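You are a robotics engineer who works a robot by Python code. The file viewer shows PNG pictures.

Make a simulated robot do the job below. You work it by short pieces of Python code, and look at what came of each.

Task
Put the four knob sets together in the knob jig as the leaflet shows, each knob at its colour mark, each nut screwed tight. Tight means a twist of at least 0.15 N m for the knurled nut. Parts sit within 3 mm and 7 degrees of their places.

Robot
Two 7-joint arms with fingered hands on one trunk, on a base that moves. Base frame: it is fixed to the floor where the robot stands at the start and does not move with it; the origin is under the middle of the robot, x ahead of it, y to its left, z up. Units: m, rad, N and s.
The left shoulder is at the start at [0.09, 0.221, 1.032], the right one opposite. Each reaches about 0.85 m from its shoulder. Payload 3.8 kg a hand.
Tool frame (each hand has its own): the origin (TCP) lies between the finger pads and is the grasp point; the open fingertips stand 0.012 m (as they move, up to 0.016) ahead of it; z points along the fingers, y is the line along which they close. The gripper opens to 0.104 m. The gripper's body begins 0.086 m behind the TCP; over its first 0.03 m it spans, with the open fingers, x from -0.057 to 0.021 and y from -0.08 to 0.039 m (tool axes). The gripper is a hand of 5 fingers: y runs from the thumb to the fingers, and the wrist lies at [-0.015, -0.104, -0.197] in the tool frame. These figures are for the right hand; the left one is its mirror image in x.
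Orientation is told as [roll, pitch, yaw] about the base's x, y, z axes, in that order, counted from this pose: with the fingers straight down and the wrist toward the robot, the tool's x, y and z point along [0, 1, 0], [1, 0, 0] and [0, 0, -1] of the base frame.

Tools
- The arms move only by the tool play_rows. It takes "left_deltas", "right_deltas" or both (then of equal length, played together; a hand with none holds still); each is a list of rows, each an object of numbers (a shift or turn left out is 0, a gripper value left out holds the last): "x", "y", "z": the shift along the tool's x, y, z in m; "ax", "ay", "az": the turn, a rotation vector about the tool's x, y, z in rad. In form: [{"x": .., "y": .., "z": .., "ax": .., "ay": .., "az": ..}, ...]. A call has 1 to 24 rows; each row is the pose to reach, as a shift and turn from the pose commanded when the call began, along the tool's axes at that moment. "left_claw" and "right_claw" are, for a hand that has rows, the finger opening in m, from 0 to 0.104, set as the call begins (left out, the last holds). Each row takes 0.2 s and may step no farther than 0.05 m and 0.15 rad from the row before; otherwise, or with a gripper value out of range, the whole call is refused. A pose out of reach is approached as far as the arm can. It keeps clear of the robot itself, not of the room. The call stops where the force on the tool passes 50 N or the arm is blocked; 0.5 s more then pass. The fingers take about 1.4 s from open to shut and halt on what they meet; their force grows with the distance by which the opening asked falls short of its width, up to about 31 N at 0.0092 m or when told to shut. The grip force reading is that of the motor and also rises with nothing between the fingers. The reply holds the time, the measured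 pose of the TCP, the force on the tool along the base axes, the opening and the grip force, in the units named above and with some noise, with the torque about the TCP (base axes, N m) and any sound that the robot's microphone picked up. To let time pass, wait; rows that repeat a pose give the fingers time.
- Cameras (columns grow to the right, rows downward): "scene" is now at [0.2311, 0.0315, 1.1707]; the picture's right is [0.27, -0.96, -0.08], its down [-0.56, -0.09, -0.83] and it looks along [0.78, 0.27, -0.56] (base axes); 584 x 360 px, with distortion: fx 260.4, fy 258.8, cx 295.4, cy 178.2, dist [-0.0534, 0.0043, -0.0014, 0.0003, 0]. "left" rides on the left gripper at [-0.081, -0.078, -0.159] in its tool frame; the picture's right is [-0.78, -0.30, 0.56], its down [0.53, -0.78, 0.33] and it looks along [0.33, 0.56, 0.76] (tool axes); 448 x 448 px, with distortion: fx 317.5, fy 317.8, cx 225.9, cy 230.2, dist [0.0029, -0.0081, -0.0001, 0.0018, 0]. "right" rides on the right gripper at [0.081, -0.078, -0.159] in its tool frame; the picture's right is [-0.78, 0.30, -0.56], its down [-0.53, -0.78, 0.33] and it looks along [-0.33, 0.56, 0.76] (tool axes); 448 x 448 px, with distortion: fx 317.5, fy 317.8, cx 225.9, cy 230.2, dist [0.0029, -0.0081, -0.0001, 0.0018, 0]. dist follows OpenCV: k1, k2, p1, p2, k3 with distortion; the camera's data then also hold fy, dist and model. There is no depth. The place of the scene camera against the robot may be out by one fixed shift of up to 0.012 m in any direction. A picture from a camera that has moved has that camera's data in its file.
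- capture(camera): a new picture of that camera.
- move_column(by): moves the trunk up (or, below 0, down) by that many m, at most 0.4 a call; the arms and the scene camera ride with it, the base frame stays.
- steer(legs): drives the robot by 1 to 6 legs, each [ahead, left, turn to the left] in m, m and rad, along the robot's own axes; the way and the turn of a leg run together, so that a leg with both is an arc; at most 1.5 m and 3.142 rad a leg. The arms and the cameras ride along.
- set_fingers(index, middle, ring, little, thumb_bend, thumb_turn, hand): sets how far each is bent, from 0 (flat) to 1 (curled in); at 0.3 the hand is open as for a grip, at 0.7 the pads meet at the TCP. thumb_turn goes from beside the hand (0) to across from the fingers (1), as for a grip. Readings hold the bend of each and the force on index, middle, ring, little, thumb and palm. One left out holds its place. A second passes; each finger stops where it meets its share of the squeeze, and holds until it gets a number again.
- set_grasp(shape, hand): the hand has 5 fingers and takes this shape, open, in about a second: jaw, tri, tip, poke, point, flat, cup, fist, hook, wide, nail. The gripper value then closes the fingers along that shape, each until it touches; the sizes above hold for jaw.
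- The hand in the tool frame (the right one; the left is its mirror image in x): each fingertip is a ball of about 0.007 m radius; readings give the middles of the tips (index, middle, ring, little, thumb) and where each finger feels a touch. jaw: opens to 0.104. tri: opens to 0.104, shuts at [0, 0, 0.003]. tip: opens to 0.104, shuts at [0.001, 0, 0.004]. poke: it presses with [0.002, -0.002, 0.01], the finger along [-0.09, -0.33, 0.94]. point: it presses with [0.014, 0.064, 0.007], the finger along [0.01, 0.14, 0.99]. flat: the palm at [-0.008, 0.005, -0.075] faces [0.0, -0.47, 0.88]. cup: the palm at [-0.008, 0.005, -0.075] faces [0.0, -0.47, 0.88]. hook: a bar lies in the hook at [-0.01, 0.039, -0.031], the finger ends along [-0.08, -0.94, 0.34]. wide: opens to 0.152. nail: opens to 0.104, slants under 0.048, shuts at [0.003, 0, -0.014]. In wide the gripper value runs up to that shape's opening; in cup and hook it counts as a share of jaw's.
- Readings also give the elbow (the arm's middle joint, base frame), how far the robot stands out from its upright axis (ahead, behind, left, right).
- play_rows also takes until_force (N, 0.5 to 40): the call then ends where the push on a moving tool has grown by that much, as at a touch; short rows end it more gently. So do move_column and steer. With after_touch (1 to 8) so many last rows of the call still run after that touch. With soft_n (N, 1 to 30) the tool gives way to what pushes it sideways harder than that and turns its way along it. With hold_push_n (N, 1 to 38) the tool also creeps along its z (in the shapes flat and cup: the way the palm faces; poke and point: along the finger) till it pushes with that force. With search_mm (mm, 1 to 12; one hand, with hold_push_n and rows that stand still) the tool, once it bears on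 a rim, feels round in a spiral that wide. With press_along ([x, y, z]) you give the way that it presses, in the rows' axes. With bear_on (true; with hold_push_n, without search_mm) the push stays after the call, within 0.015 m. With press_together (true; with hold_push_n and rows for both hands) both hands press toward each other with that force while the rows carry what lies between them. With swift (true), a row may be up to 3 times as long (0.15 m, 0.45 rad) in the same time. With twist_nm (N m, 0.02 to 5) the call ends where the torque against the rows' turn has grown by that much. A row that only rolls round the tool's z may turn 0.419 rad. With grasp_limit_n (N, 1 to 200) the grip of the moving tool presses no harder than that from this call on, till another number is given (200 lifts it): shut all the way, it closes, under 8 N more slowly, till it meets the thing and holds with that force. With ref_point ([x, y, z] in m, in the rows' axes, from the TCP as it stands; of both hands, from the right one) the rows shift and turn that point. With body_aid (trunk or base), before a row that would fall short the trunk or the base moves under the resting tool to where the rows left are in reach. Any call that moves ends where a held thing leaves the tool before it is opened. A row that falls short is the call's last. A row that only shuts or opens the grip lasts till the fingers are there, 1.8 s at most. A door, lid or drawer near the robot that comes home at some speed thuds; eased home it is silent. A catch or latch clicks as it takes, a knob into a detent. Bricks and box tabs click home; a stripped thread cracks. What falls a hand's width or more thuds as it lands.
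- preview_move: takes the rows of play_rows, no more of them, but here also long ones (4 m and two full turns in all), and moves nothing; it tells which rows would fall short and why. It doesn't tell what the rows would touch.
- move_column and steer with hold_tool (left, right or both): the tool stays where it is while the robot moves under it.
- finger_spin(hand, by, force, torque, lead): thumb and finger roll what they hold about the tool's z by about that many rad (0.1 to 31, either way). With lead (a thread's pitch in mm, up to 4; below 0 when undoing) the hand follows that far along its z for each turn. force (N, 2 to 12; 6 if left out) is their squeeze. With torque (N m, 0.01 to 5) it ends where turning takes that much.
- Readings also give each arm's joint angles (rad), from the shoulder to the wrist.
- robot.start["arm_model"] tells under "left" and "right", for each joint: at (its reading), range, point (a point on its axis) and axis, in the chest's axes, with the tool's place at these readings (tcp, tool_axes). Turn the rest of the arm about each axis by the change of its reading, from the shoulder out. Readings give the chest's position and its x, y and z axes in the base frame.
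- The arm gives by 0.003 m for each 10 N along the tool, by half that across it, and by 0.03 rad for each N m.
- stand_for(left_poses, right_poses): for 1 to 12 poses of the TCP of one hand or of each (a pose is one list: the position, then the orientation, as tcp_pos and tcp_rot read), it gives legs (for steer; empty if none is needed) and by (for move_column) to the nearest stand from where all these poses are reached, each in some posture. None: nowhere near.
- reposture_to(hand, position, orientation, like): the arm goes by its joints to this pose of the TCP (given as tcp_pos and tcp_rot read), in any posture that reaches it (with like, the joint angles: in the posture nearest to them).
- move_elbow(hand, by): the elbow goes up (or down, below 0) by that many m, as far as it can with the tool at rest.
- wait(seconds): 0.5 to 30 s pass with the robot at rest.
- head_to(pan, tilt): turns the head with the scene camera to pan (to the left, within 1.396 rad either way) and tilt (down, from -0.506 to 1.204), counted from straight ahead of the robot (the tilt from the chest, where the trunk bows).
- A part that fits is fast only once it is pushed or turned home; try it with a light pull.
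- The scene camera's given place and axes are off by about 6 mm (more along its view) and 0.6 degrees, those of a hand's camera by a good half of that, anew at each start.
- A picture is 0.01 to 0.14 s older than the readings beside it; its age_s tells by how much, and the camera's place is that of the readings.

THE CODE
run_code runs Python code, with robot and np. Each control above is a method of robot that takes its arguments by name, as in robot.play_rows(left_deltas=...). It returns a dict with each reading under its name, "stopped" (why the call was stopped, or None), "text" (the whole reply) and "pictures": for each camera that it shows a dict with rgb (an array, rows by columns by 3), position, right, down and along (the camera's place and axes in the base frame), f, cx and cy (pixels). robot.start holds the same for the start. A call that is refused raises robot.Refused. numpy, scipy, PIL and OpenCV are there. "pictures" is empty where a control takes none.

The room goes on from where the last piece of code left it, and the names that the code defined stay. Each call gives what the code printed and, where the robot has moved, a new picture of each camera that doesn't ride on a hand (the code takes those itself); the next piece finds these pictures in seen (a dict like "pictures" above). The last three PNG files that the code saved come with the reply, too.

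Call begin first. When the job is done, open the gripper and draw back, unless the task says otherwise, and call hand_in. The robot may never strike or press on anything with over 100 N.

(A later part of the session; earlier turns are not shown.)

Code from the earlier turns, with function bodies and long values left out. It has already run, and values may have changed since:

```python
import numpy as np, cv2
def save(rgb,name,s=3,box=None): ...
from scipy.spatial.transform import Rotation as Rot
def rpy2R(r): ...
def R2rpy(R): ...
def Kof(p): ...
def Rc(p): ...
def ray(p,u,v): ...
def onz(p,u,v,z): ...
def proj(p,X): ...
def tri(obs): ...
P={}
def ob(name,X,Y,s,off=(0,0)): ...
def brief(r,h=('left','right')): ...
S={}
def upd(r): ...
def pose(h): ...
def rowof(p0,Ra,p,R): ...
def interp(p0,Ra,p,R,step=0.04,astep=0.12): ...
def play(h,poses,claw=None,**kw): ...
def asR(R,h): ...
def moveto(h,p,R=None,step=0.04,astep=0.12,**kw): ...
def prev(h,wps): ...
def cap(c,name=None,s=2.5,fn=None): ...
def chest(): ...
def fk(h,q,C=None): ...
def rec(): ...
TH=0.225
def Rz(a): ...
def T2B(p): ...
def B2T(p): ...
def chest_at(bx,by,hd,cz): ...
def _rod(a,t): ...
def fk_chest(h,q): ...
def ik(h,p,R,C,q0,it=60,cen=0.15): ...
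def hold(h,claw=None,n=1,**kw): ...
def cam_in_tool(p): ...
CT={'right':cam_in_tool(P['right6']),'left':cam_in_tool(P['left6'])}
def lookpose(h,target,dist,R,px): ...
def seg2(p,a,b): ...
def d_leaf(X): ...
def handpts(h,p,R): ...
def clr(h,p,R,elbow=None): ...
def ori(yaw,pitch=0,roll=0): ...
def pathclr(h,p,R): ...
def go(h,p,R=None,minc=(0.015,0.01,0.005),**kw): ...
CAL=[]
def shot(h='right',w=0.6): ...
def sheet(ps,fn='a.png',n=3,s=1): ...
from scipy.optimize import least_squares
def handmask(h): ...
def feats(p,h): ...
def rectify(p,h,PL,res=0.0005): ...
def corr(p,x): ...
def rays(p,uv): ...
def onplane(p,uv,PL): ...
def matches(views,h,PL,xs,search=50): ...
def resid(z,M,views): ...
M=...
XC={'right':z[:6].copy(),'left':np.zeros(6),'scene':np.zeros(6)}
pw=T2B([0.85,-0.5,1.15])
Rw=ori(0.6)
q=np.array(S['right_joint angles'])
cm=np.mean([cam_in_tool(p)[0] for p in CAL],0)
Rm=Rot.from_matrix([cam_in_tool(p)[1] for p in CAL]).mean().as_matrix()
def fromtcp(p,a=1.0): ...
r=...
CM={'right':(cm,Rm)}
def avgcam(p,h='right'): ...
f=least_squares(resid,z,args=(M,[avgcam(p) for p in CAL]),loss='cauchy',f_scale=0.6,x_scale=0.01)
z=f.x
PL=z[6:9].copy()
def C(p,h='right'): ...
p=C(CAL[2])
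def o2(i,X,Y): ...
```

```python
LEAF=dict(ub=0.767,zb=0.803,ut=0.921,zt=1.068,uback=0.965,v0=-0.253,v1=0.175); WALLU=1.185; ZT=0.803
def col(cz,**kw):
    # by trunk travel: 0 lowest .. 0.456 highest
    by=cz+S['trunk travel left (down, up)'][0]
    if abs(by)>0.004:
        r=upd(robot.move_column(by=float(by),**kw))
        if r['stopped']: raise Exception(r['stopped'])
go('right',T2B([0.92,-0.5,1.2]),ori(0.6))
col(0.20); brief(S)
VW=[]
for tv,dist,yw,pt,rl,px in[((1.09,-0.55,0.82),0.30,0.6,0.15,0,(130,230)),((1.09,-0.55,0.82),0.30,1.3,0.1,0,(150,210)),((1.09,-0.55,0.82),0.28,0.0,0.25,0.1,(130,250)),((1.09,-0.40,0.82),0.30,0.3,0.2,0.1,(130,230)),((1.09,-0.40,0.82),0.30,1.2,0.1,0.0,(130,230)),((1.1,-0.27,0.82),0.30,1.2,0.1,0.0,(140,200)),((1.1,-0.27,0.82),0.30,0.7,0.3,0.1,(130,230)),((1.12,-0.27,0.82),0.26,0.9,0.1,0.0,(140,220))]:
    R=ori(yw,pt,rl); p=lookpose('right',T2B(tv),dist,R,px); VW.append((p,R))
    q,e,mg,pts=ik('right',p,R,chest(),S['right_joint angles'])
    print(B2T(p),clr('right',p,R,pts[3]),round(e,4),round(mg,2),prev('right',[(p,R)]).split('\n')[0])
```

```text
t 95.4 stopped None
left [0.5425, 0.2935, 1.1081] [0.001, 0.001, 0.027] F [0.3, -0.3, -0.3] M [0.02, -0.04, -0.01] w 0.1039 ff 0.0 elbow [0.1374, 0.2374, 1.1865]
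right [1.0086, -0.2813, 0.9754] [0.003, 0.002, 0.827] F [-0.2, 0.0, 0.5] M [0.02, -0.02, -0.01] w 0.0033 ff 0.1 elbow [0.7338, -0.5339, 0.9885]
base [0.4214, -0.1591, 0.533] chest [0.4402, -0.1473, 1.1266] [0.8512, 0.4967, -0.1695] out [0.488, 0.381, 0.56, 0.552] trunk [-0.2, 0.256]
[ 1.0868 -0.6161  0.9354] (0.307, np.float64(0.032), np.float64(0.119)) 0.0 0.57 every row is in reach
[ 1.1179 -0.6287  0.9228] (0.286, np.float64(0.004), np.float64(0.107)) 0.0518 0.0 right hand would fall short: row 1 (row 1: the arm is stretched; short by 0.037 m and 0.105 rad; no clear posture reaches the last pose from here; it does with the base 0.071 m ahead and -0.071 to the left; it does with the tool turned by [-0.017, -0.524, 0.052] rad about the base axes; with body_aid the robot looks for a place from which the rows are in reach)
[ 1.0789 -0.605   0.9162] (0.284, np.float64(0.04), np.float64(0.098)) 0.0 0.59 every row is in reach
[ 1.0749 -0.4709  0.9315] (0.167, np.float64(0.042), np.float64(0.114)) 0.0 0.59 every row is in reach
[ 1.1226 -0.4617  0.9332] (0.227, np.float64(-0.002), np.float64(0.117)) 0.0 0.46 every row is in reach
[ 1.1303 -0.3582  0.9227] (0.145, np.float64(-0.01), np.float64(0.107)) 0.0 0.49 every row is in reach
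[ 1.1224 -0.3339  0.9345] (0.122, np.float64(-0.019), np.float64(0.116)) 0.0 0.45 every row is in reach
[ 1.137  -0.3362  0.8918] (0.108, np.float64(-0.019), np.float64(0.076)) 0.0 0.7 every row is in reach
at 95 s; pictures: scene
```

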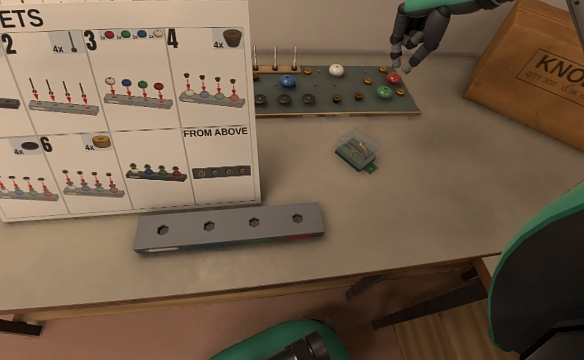

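```python
print('carton',B2T(onz(P['scene6'],1060/2.5,437/2.5,ZT)),B2T(onz(C(P['right6']),795/2.5,1000/2.5,ZT)))
print('wall',B2T(onz(C(P['right6']),597/2.5,785/2.5,ZT)),B2T(onz(C(P['right6']),160/2.5,302/2.5,ZT)))
TV=[]
for i in(0,2,3):
    go('right',*VW[i]); TV.append(shot())
for k,p in enumerate(TV): save(p['rgb'],f'{"abc"[k]}.png',3)
print(S['right_joint angles'],B2T(S['right_elbow']))
```

```text
carton [ 1.0677 -0.8311  0.803 ] [ 1.2739 -1.0249  0.803 ]
wall [ 1.27   -0.6452  0.803 ] [1.2683 0.0528 0.803 ]
[1.066, 0.876, -0.375, 1.304, 1.011, -1.56, 0.082] [ 0.7297 -0.5957  1.0196]
at 102 s; pictures: scene, a.png, b.png, c.png
```

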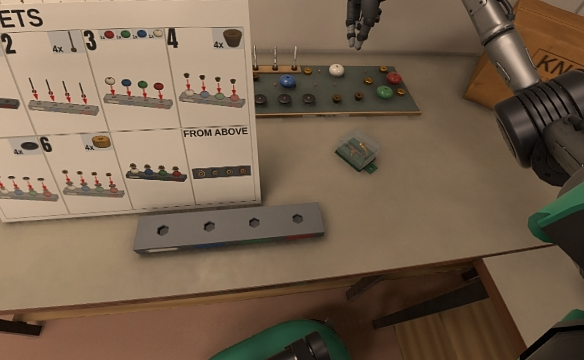

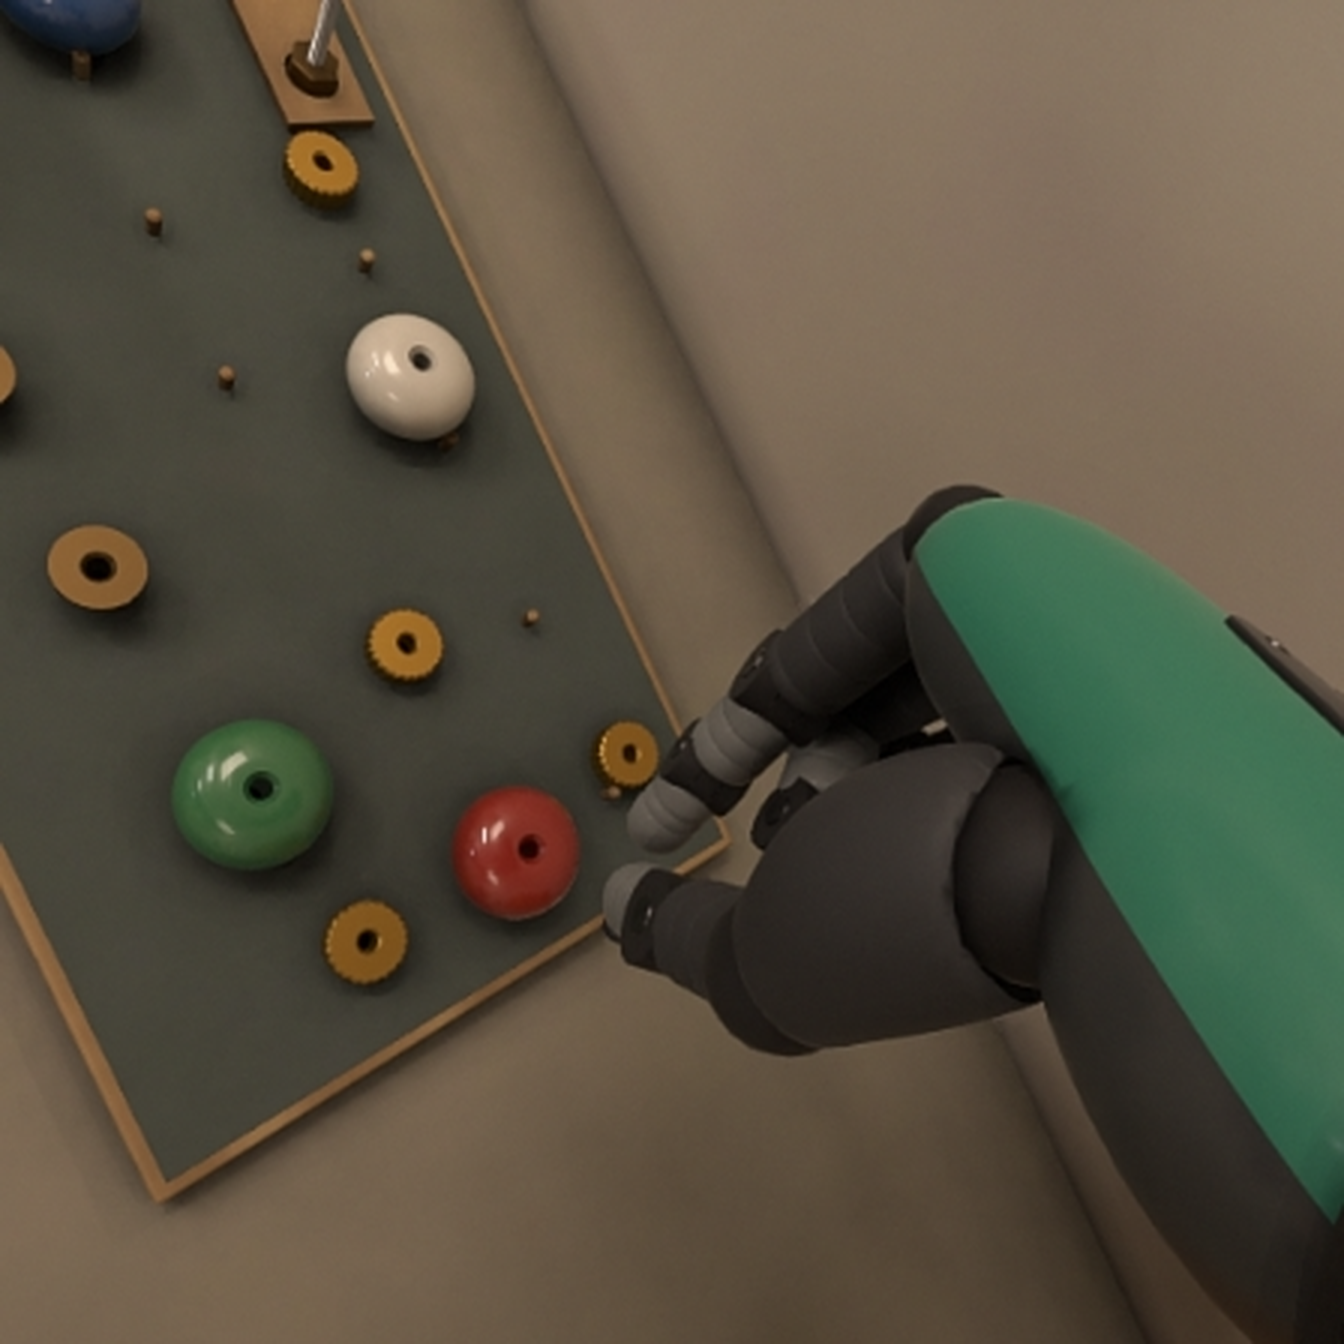

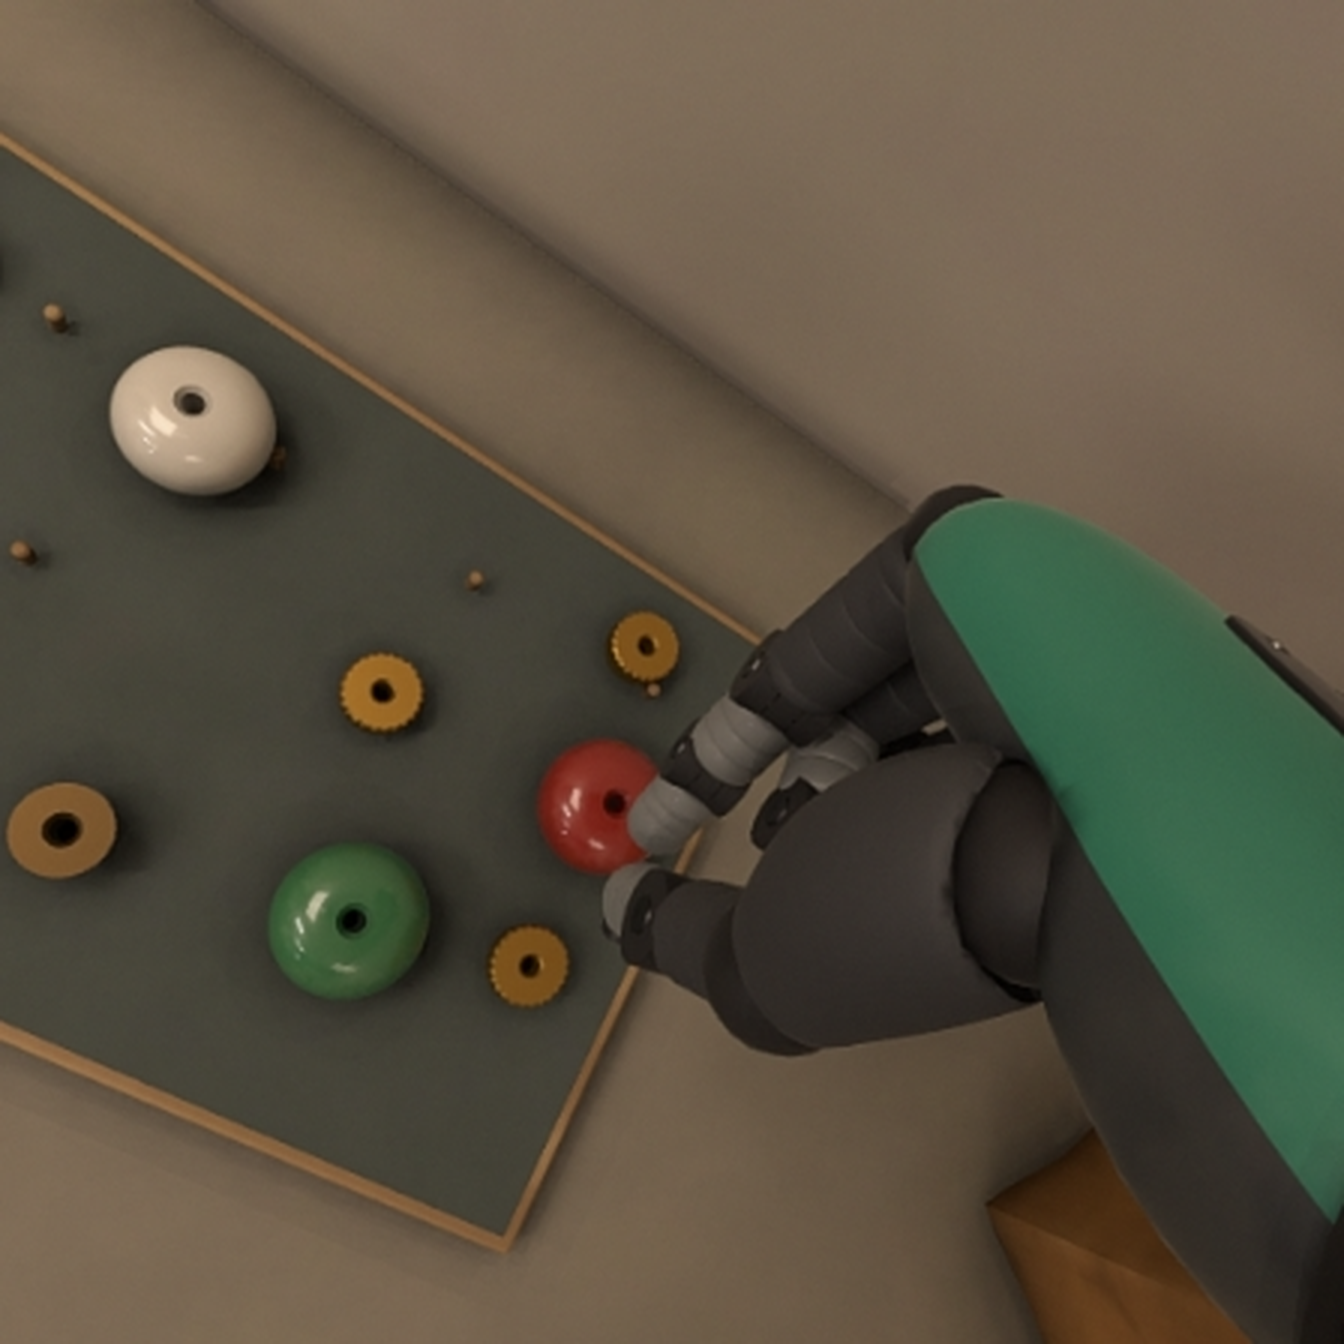

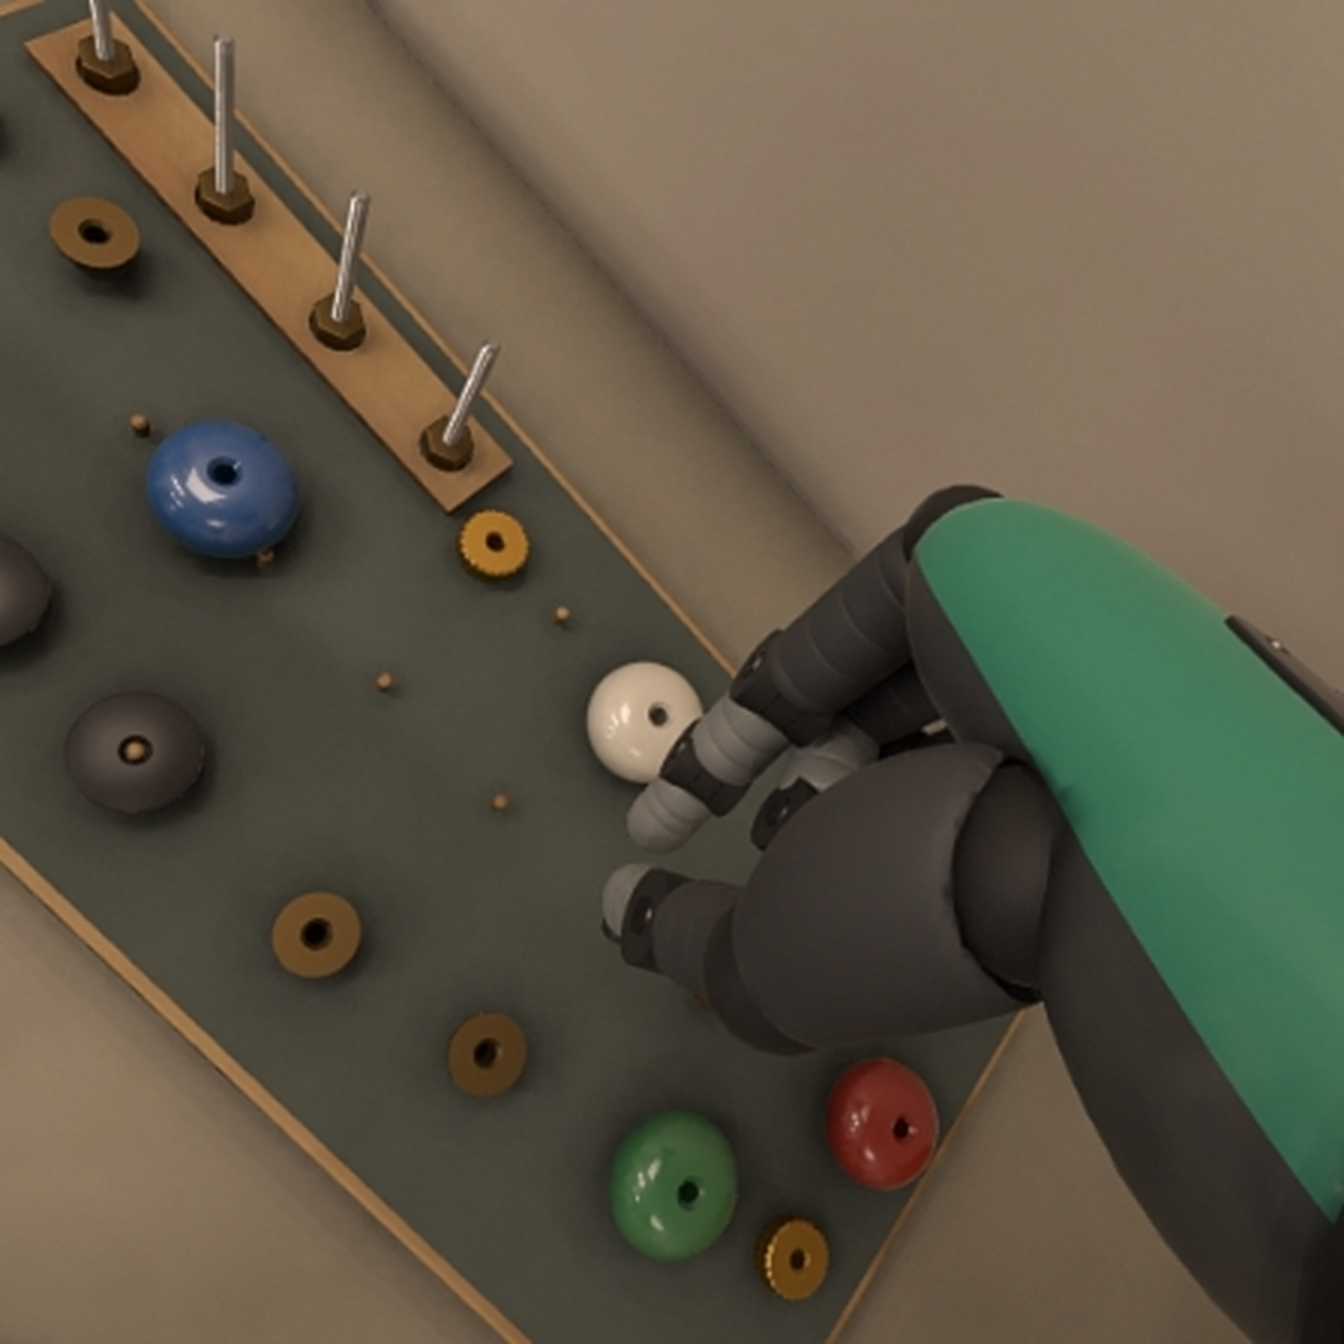

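```python
def o3(p,X,Y,s=3,h='right'): return (C(p,h),(X+.5)/s-.5,(Y+.5)/s-.5)
a,b,c=TV
for nm,o in dict(white=[(a,421,357),(b,191,401),(c,659,715)],green=[(a,260,787),(b,352,919),(c,689,1193)],red=[(a,529,848),(b,614,803),(c,902,1129)],
  nutA=[(a,323,161),(c,495,541)],nutB=[(a,406,642),(b,382,691)],nutC=[(a,630,753),(b,647,645)],nutD=[(a,367,940),(b,530,965),(c,798,1259)],
  cone4=[(a,97,566),(b,62,829),(c,486,1053)],pin=[(a,367,257),(b,53,313),(c,562,613)],pin2=[(a,227,374),(b,20,550),(c,499,801)],corner=[(a,161,1197),(b,505,1247)]).items():
    X,e=tri([o3(*k) for k in o]); print(nm,B2T(X),e)
for p,X,Y in((a,525,10),(a,800,600),(a,1140,1340),(b,200,5),(b,905,505),(c,375,5),(c,850,550)):
    print(B2T(onz(*o3(p,X,Y),ZT)))
```

```text
white [ 1.1374 -0.4673  0.8375] [0.0001, 0.0003, 0.0002]
green [ 1.0425 -0.5678  0.8374] [0.0002, 0.0003, 0.0001]
red [ 1.1006 -0.6151  0.8382] [0.0003, 0.0003, 0.0004]
nutA [ 1.1436 -0.3922  0.8226] [0.0002, 0.0002]
nutB [ 1.0987 -0.5452  0.8247] [0.0001, 0.0001]
nutC [ 1.1522 -0.606   0.824 ] [0.0, 0.0]
nutD [ 1.0523 -0.6175  0.8239] [0.0002, 0.0002, 0.0003]
cone4 [ 1.0323 -0.499   0.8267] [0.0001, 0.0002, 0.0002]
pin [ 1.145  -0.4234  0.8193] [0.0002, 0.0003, 0.0004]
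pin2 [ 1.0866 -0.4525  0.819 ] [0.0002, 0.0004, 0.0002]
corner [ 0.9842 -0.6496  0.8124] [0.0002, 0.0002]
[ 1.2663 -0.3212  0.803 ]
[ 1.2686 -0.5846  0.803 ]
[ 1.2681 -0.9367  0.803 ]
[ 1.2643 -0.3895  0.803 ]
[ 1.269  -0.6778  0.803 ]
[ 1.2653 -0.2124  0.803 ]
[ 1.2678 -0.4834  0.803 ]
at 102 s; pictures: none, as the robot has not moved
```

```python
WALLU=1.255
for i in(4,5,6,7):
    go('right',*VW[i]); TV.append(shot()); print(S['right_joint angles'],B2T(S['right_elbow']),clr('right',*pose('right'),S['right_elbow']))
for k,p in enumerate(TV[-3:]): save(p['rgb'],f'{"abc"[k]}.png',3)
```

```text
[1.491, 0.627, -0.478, 0.541, 1.147, -1.595, -1.148] [ 0.7833 -0.5209  1.0873] (0.223, np.float64(0.066), np.float64(0.117))
[1.471, 0.471, -0.504, 0.588, 1.096, -1.522, -0.998] [ 0.7886 -0.479   1.0743] (0.144, np.float64(0.062), np.float64(0.107))
[1.559, 0.379, -0.59, 0.522, 0.897, -1.538, -0.389] [ 0.7964 -0.4476  1.0963] (0.119, np.float64(0.051), np.float64(0.115))
[1.351, 0.504, -0.574, 0.782, 1.051, -1.356, -0.597] [ 0.7808 -0.4865  1.0446] (0.108, np.float64(0.051), np.float64(0.076))
at 110 s; pictures: scene, a.png, b.png, c.png
```

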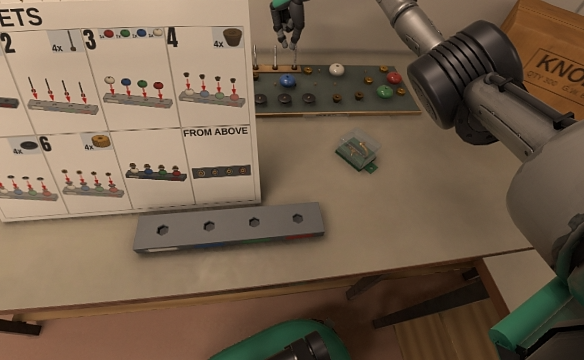

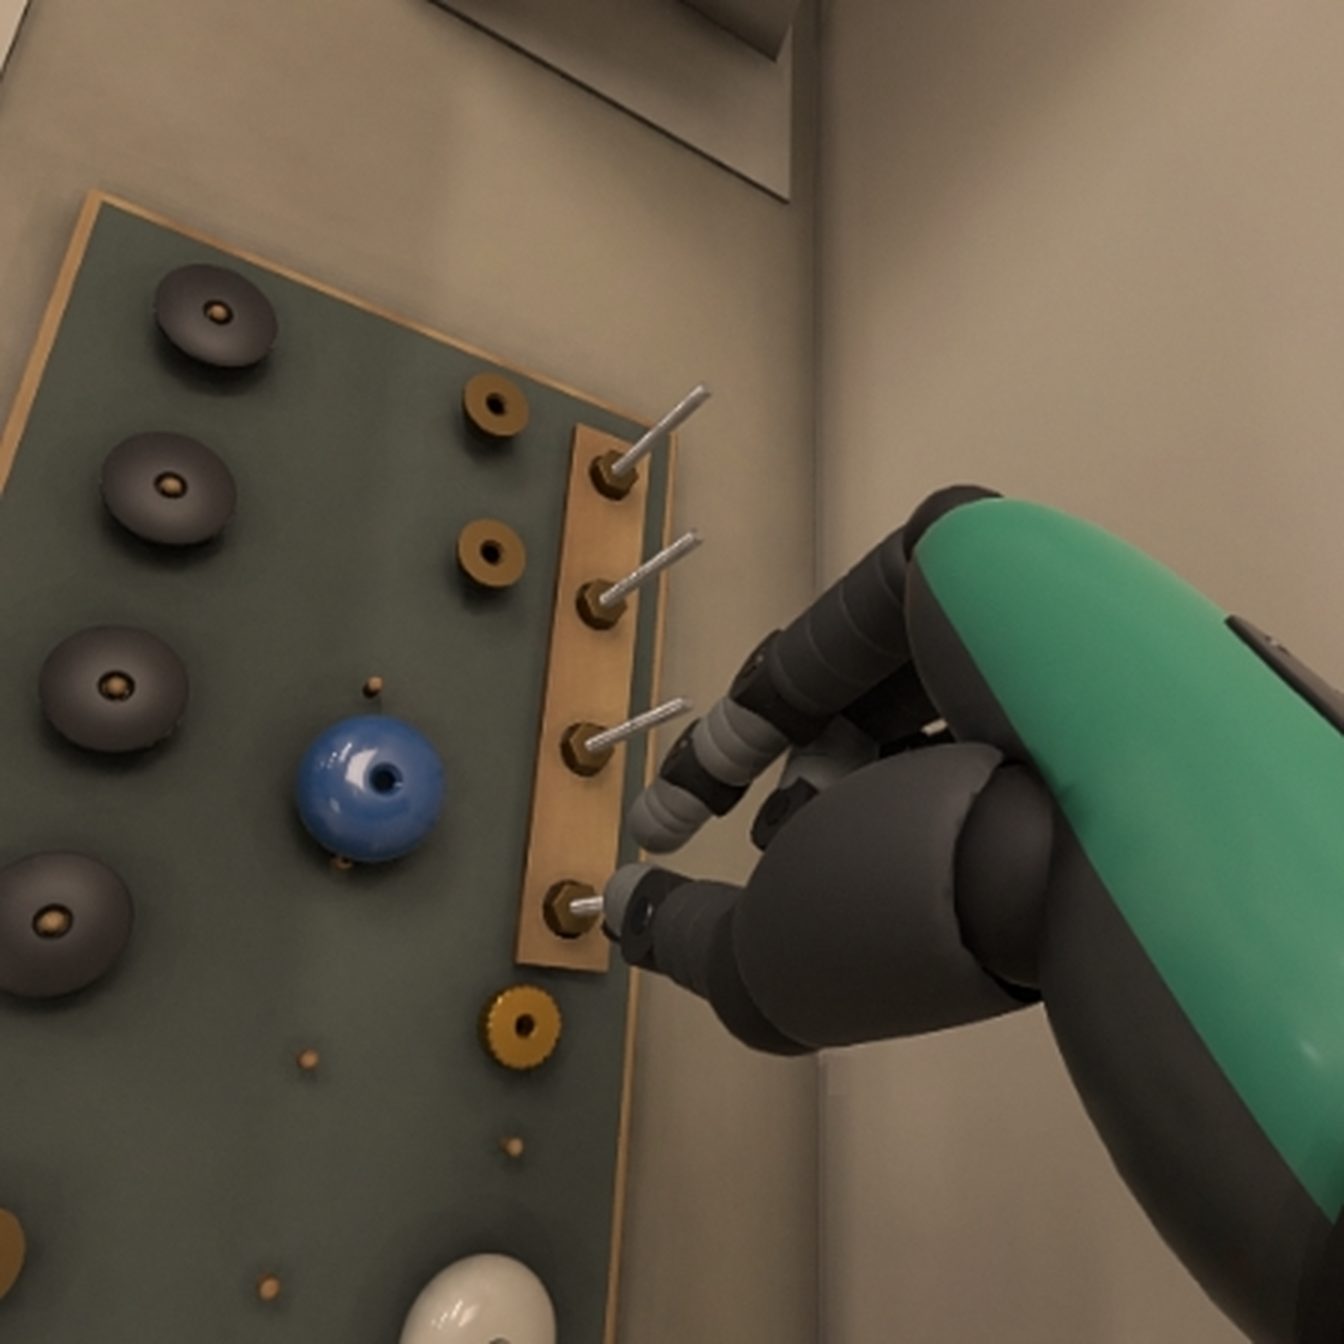

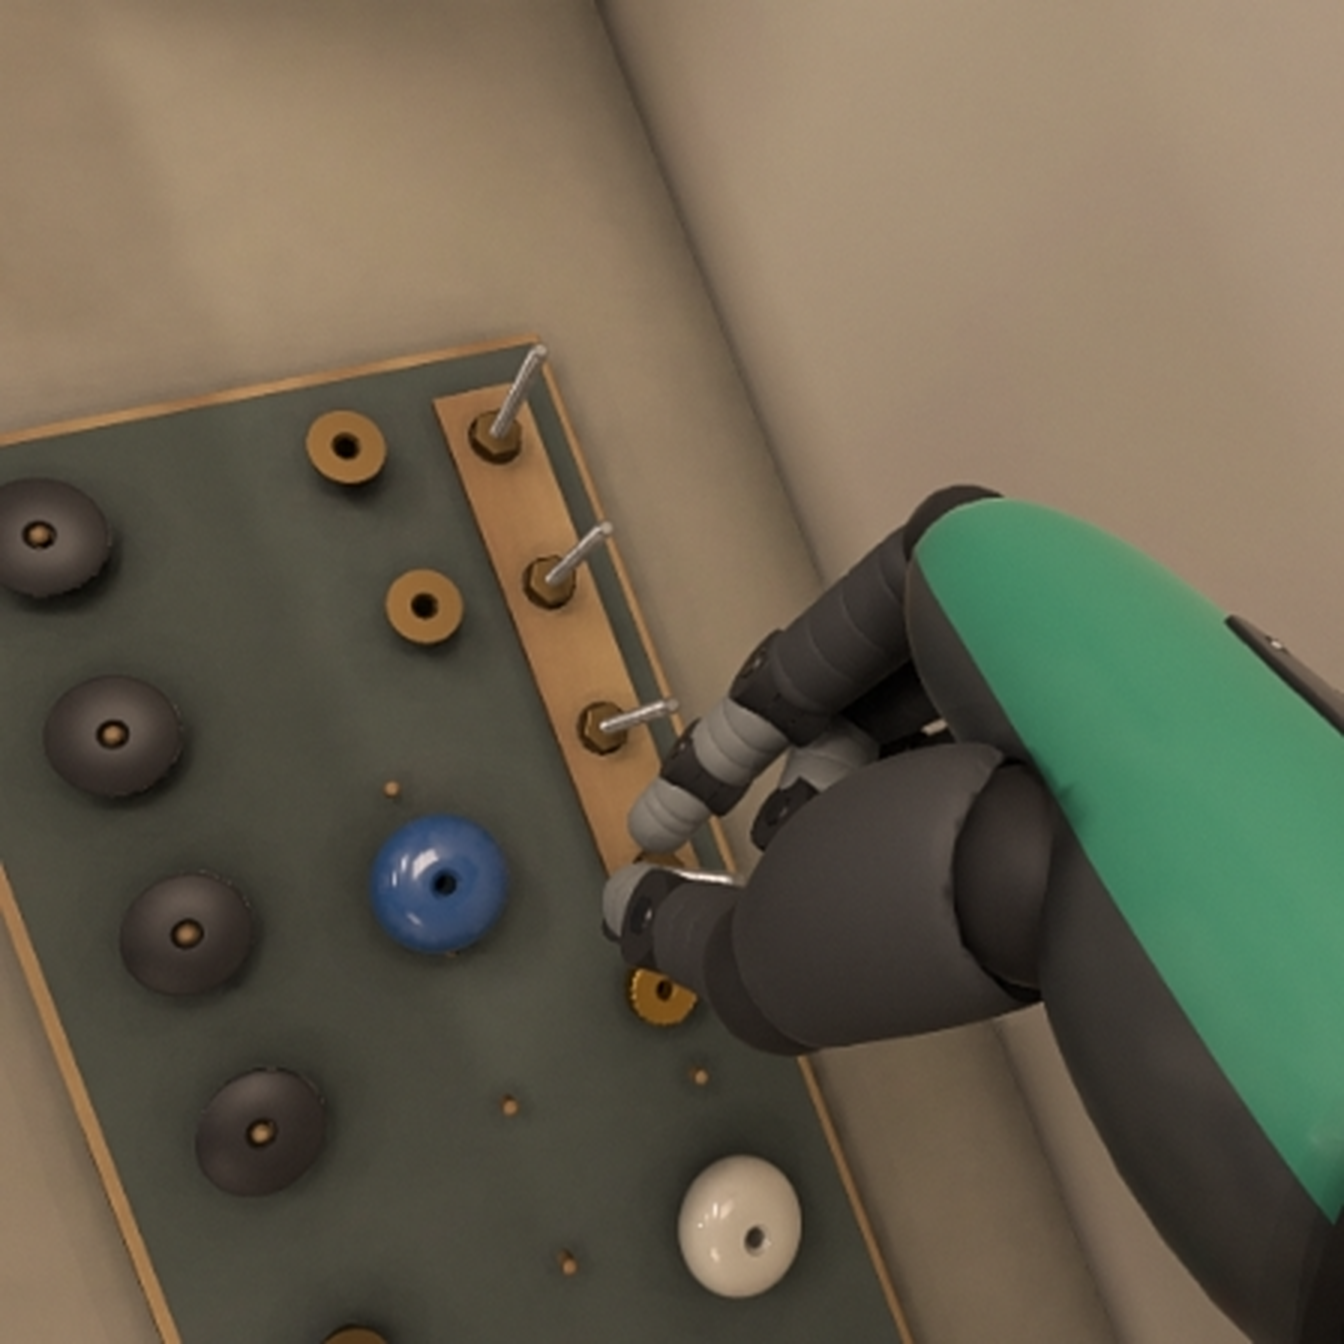

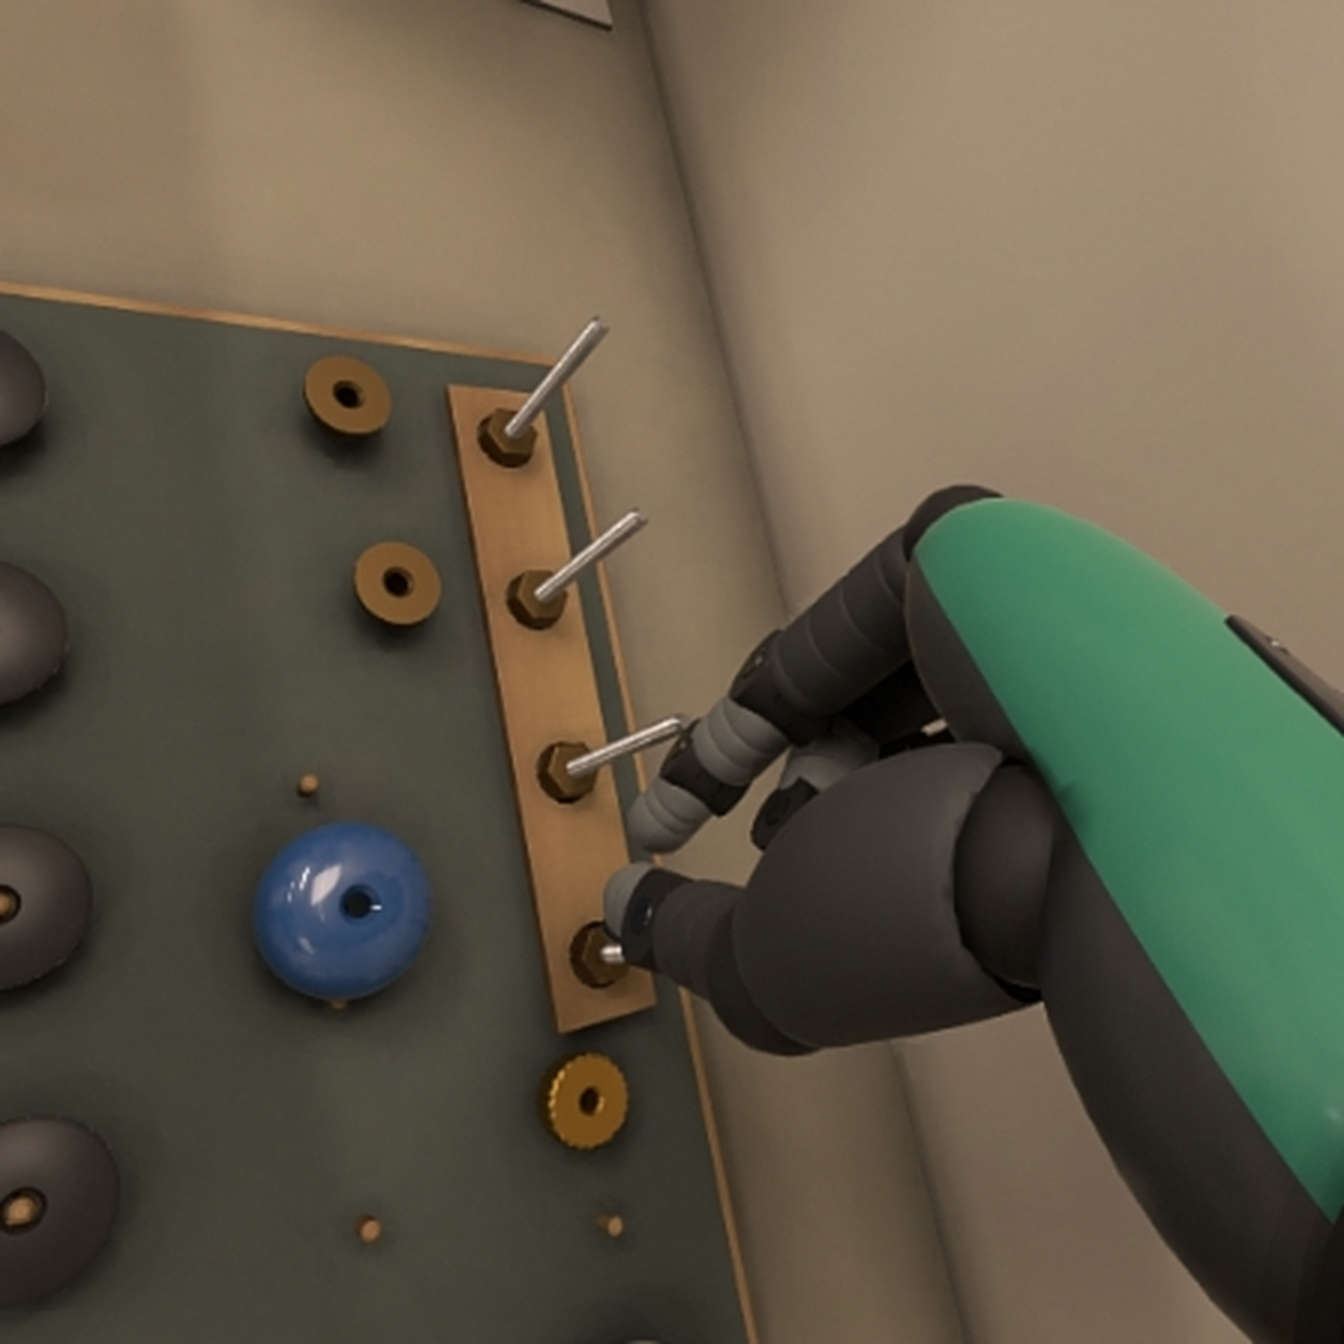

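```python
p,R=pose('right'); go('right',p+T2B([-0.02,0,0.05]))
c=TV[2]; d,e_,f_=TV[4:7]
OBS=dict(b1t=[(d,704,391),(e_,539,351),(f_,600,324)],b2t=[(d,696,537),(e_,607,528),(f_,640,516),(c,224,41)],b3t=[(d,686,705),(e_,672,706),(c,360,197)],
 b1=[(d,619,470),(e_,497,432),(f_,512,432),(c,104,57)],b2=[(d,605,600),(e_,552,579),(f_,541,595),(c,225,189)],b3=[(d,592,746),(e_,606,725),(f_,572,769),(c,340,316)],b4=[(d,576,908),(f_,606,954),(c,450,440)],
 c1=[(d,496,404),(e_,346,446),(f_,347,396)],c2=[(d,492,552),(e_,425,606),(f_,397,583),(c,95,233)],c3=[(c,317,934),(TV[0],-1,-1)][:1],
 blue=[(d,385,779),(e_,446,883),(f_,359,903),(c,224,470)],w1=[(d,218,311),(e_,39,534)],w2=[(d,171,484),(e_,114,733)],w3=[(d,116,685),(e_,187,933)],w4=[(d,51,921),(e_,261,1133),(c,135,749),(f_,22,1210)],
 rackTL=[(d,577,424),(e_,433,400),(f_,448,385),(c,26,44)],rackBL=[(d,516,963),(f_,561,1032),(c,451,511)],trayTL=[(d,92,188),(P['right6'],84*1.2,632*1.2)])
POS={}
for nm,o in OBS.items():
    if len(o)>1:
        X,e=tri([o3(*k) for k in o]); POS[nm]=B2T(X); print(nm,B2T(X),e)
print('b4t',B2T(onz(*o3(c,491,348),POS['b3t'][2])),'c3',B2T(onz(*o3(c,317,934),0.8267)))
def ortho(p,cT,half,res=0.00005,h='right',raw=False):
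    # picture mapped on the level plane through cT (table frame): up = +u, left = +v
    n=int(2*half/res); g=(np.arange(n)-(n-1)/2)*res
    uu,vv=np.meshgrid(cT[0]-g,cT[1]-g,indexing='ij')
    X=np.stack([uu,vv,uu*0+cT[2]],-1)@Rz(TH).T
    uv=proj(p if raw else C(p,h),X.reshape(-1,3)).reshape(n,n,2).astype(np.float32)
    return cv2.remap(p['rgb'],uv[...,0],uv[...,1],cv2.INTER_LANCZOS4)
def gam(im,g=0.6): return (255*(im/255.)**g).astype(np.uint8)
sheet([gam(ortho(p,POS[b],0.014,0.00008)) for b in('b1','b2','b3','b4') for p in(TV[2],TV[3],TV[4],TV[5],TV[6])],n=5)
```

```text
b1t [ 1.1612 -0.2075  0.876 ] [0.0009, 0.0007, 0.0002]
b2t [ 1.1594 -0.2587  0.8779] [0.0013, 0.0004, 0.0004, 0.0018]
b3t [ 1.1583 -0.3092  0.8785] [0.0017, 0.0004, 0.0019]
b1 [ 1.1595 -0.2086  0.8225] [0.0021, 0.0003, 0.0004, 0.002]
b2 [ 1.1591 -0.2587  0.8222] [0.0014, 0.0002, 0.0004, 0.0014]
b3 [ 1.1587 -0.3089  0.8219] [0.0017, 0.0005, 0.0007, 0.0013]
b4 [ 1.1568 -0.3596  0.8242] [0.0016, 0.0003, 0.0013]
c1 [ 1.1132 -0.2026  0.8241] [0.001, 0.0005, 0.0007]
c2 [ 1.1173 -0.2554  0.8253] [0.0015, 0.0002, 0.0005, 0.0016]
blue [ 1.0929 -0.3334  0.8361] [0.0014, 0.0003, 0.0004, 0.0015]
w1 [ 1.0299 -0.2073  0.8254] [0.0006, 0.0006]
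w2 [ 1.0293 -0.2631  0.8245] [0.0005, 0.0005]
w3 [ 1.0284 -0.3195  0.8241] [0.0006, 0.0006]
w4 [ 1.0272 -0.3757  0.8258] [0.0011, 0.0002, 0.0014, 0.0004]
rackTL [ 1.1457 -0.1913  0.8155] [0.0015, 0.0003, 0.0002, 0.0012]
rackBL [ 1.1427 -0.3762  0.8178] [0.0012, 0.0002, 0.0011]
trayTL [ 0.9923 -0.1747  0.8133] [0.0002, 0.0002]
b4t [ 1.1557 -0.3588  0.8785] c3 [ 1.0244 -0.4422  0.8267]
at 110 s; pictures: scene, a.png
```

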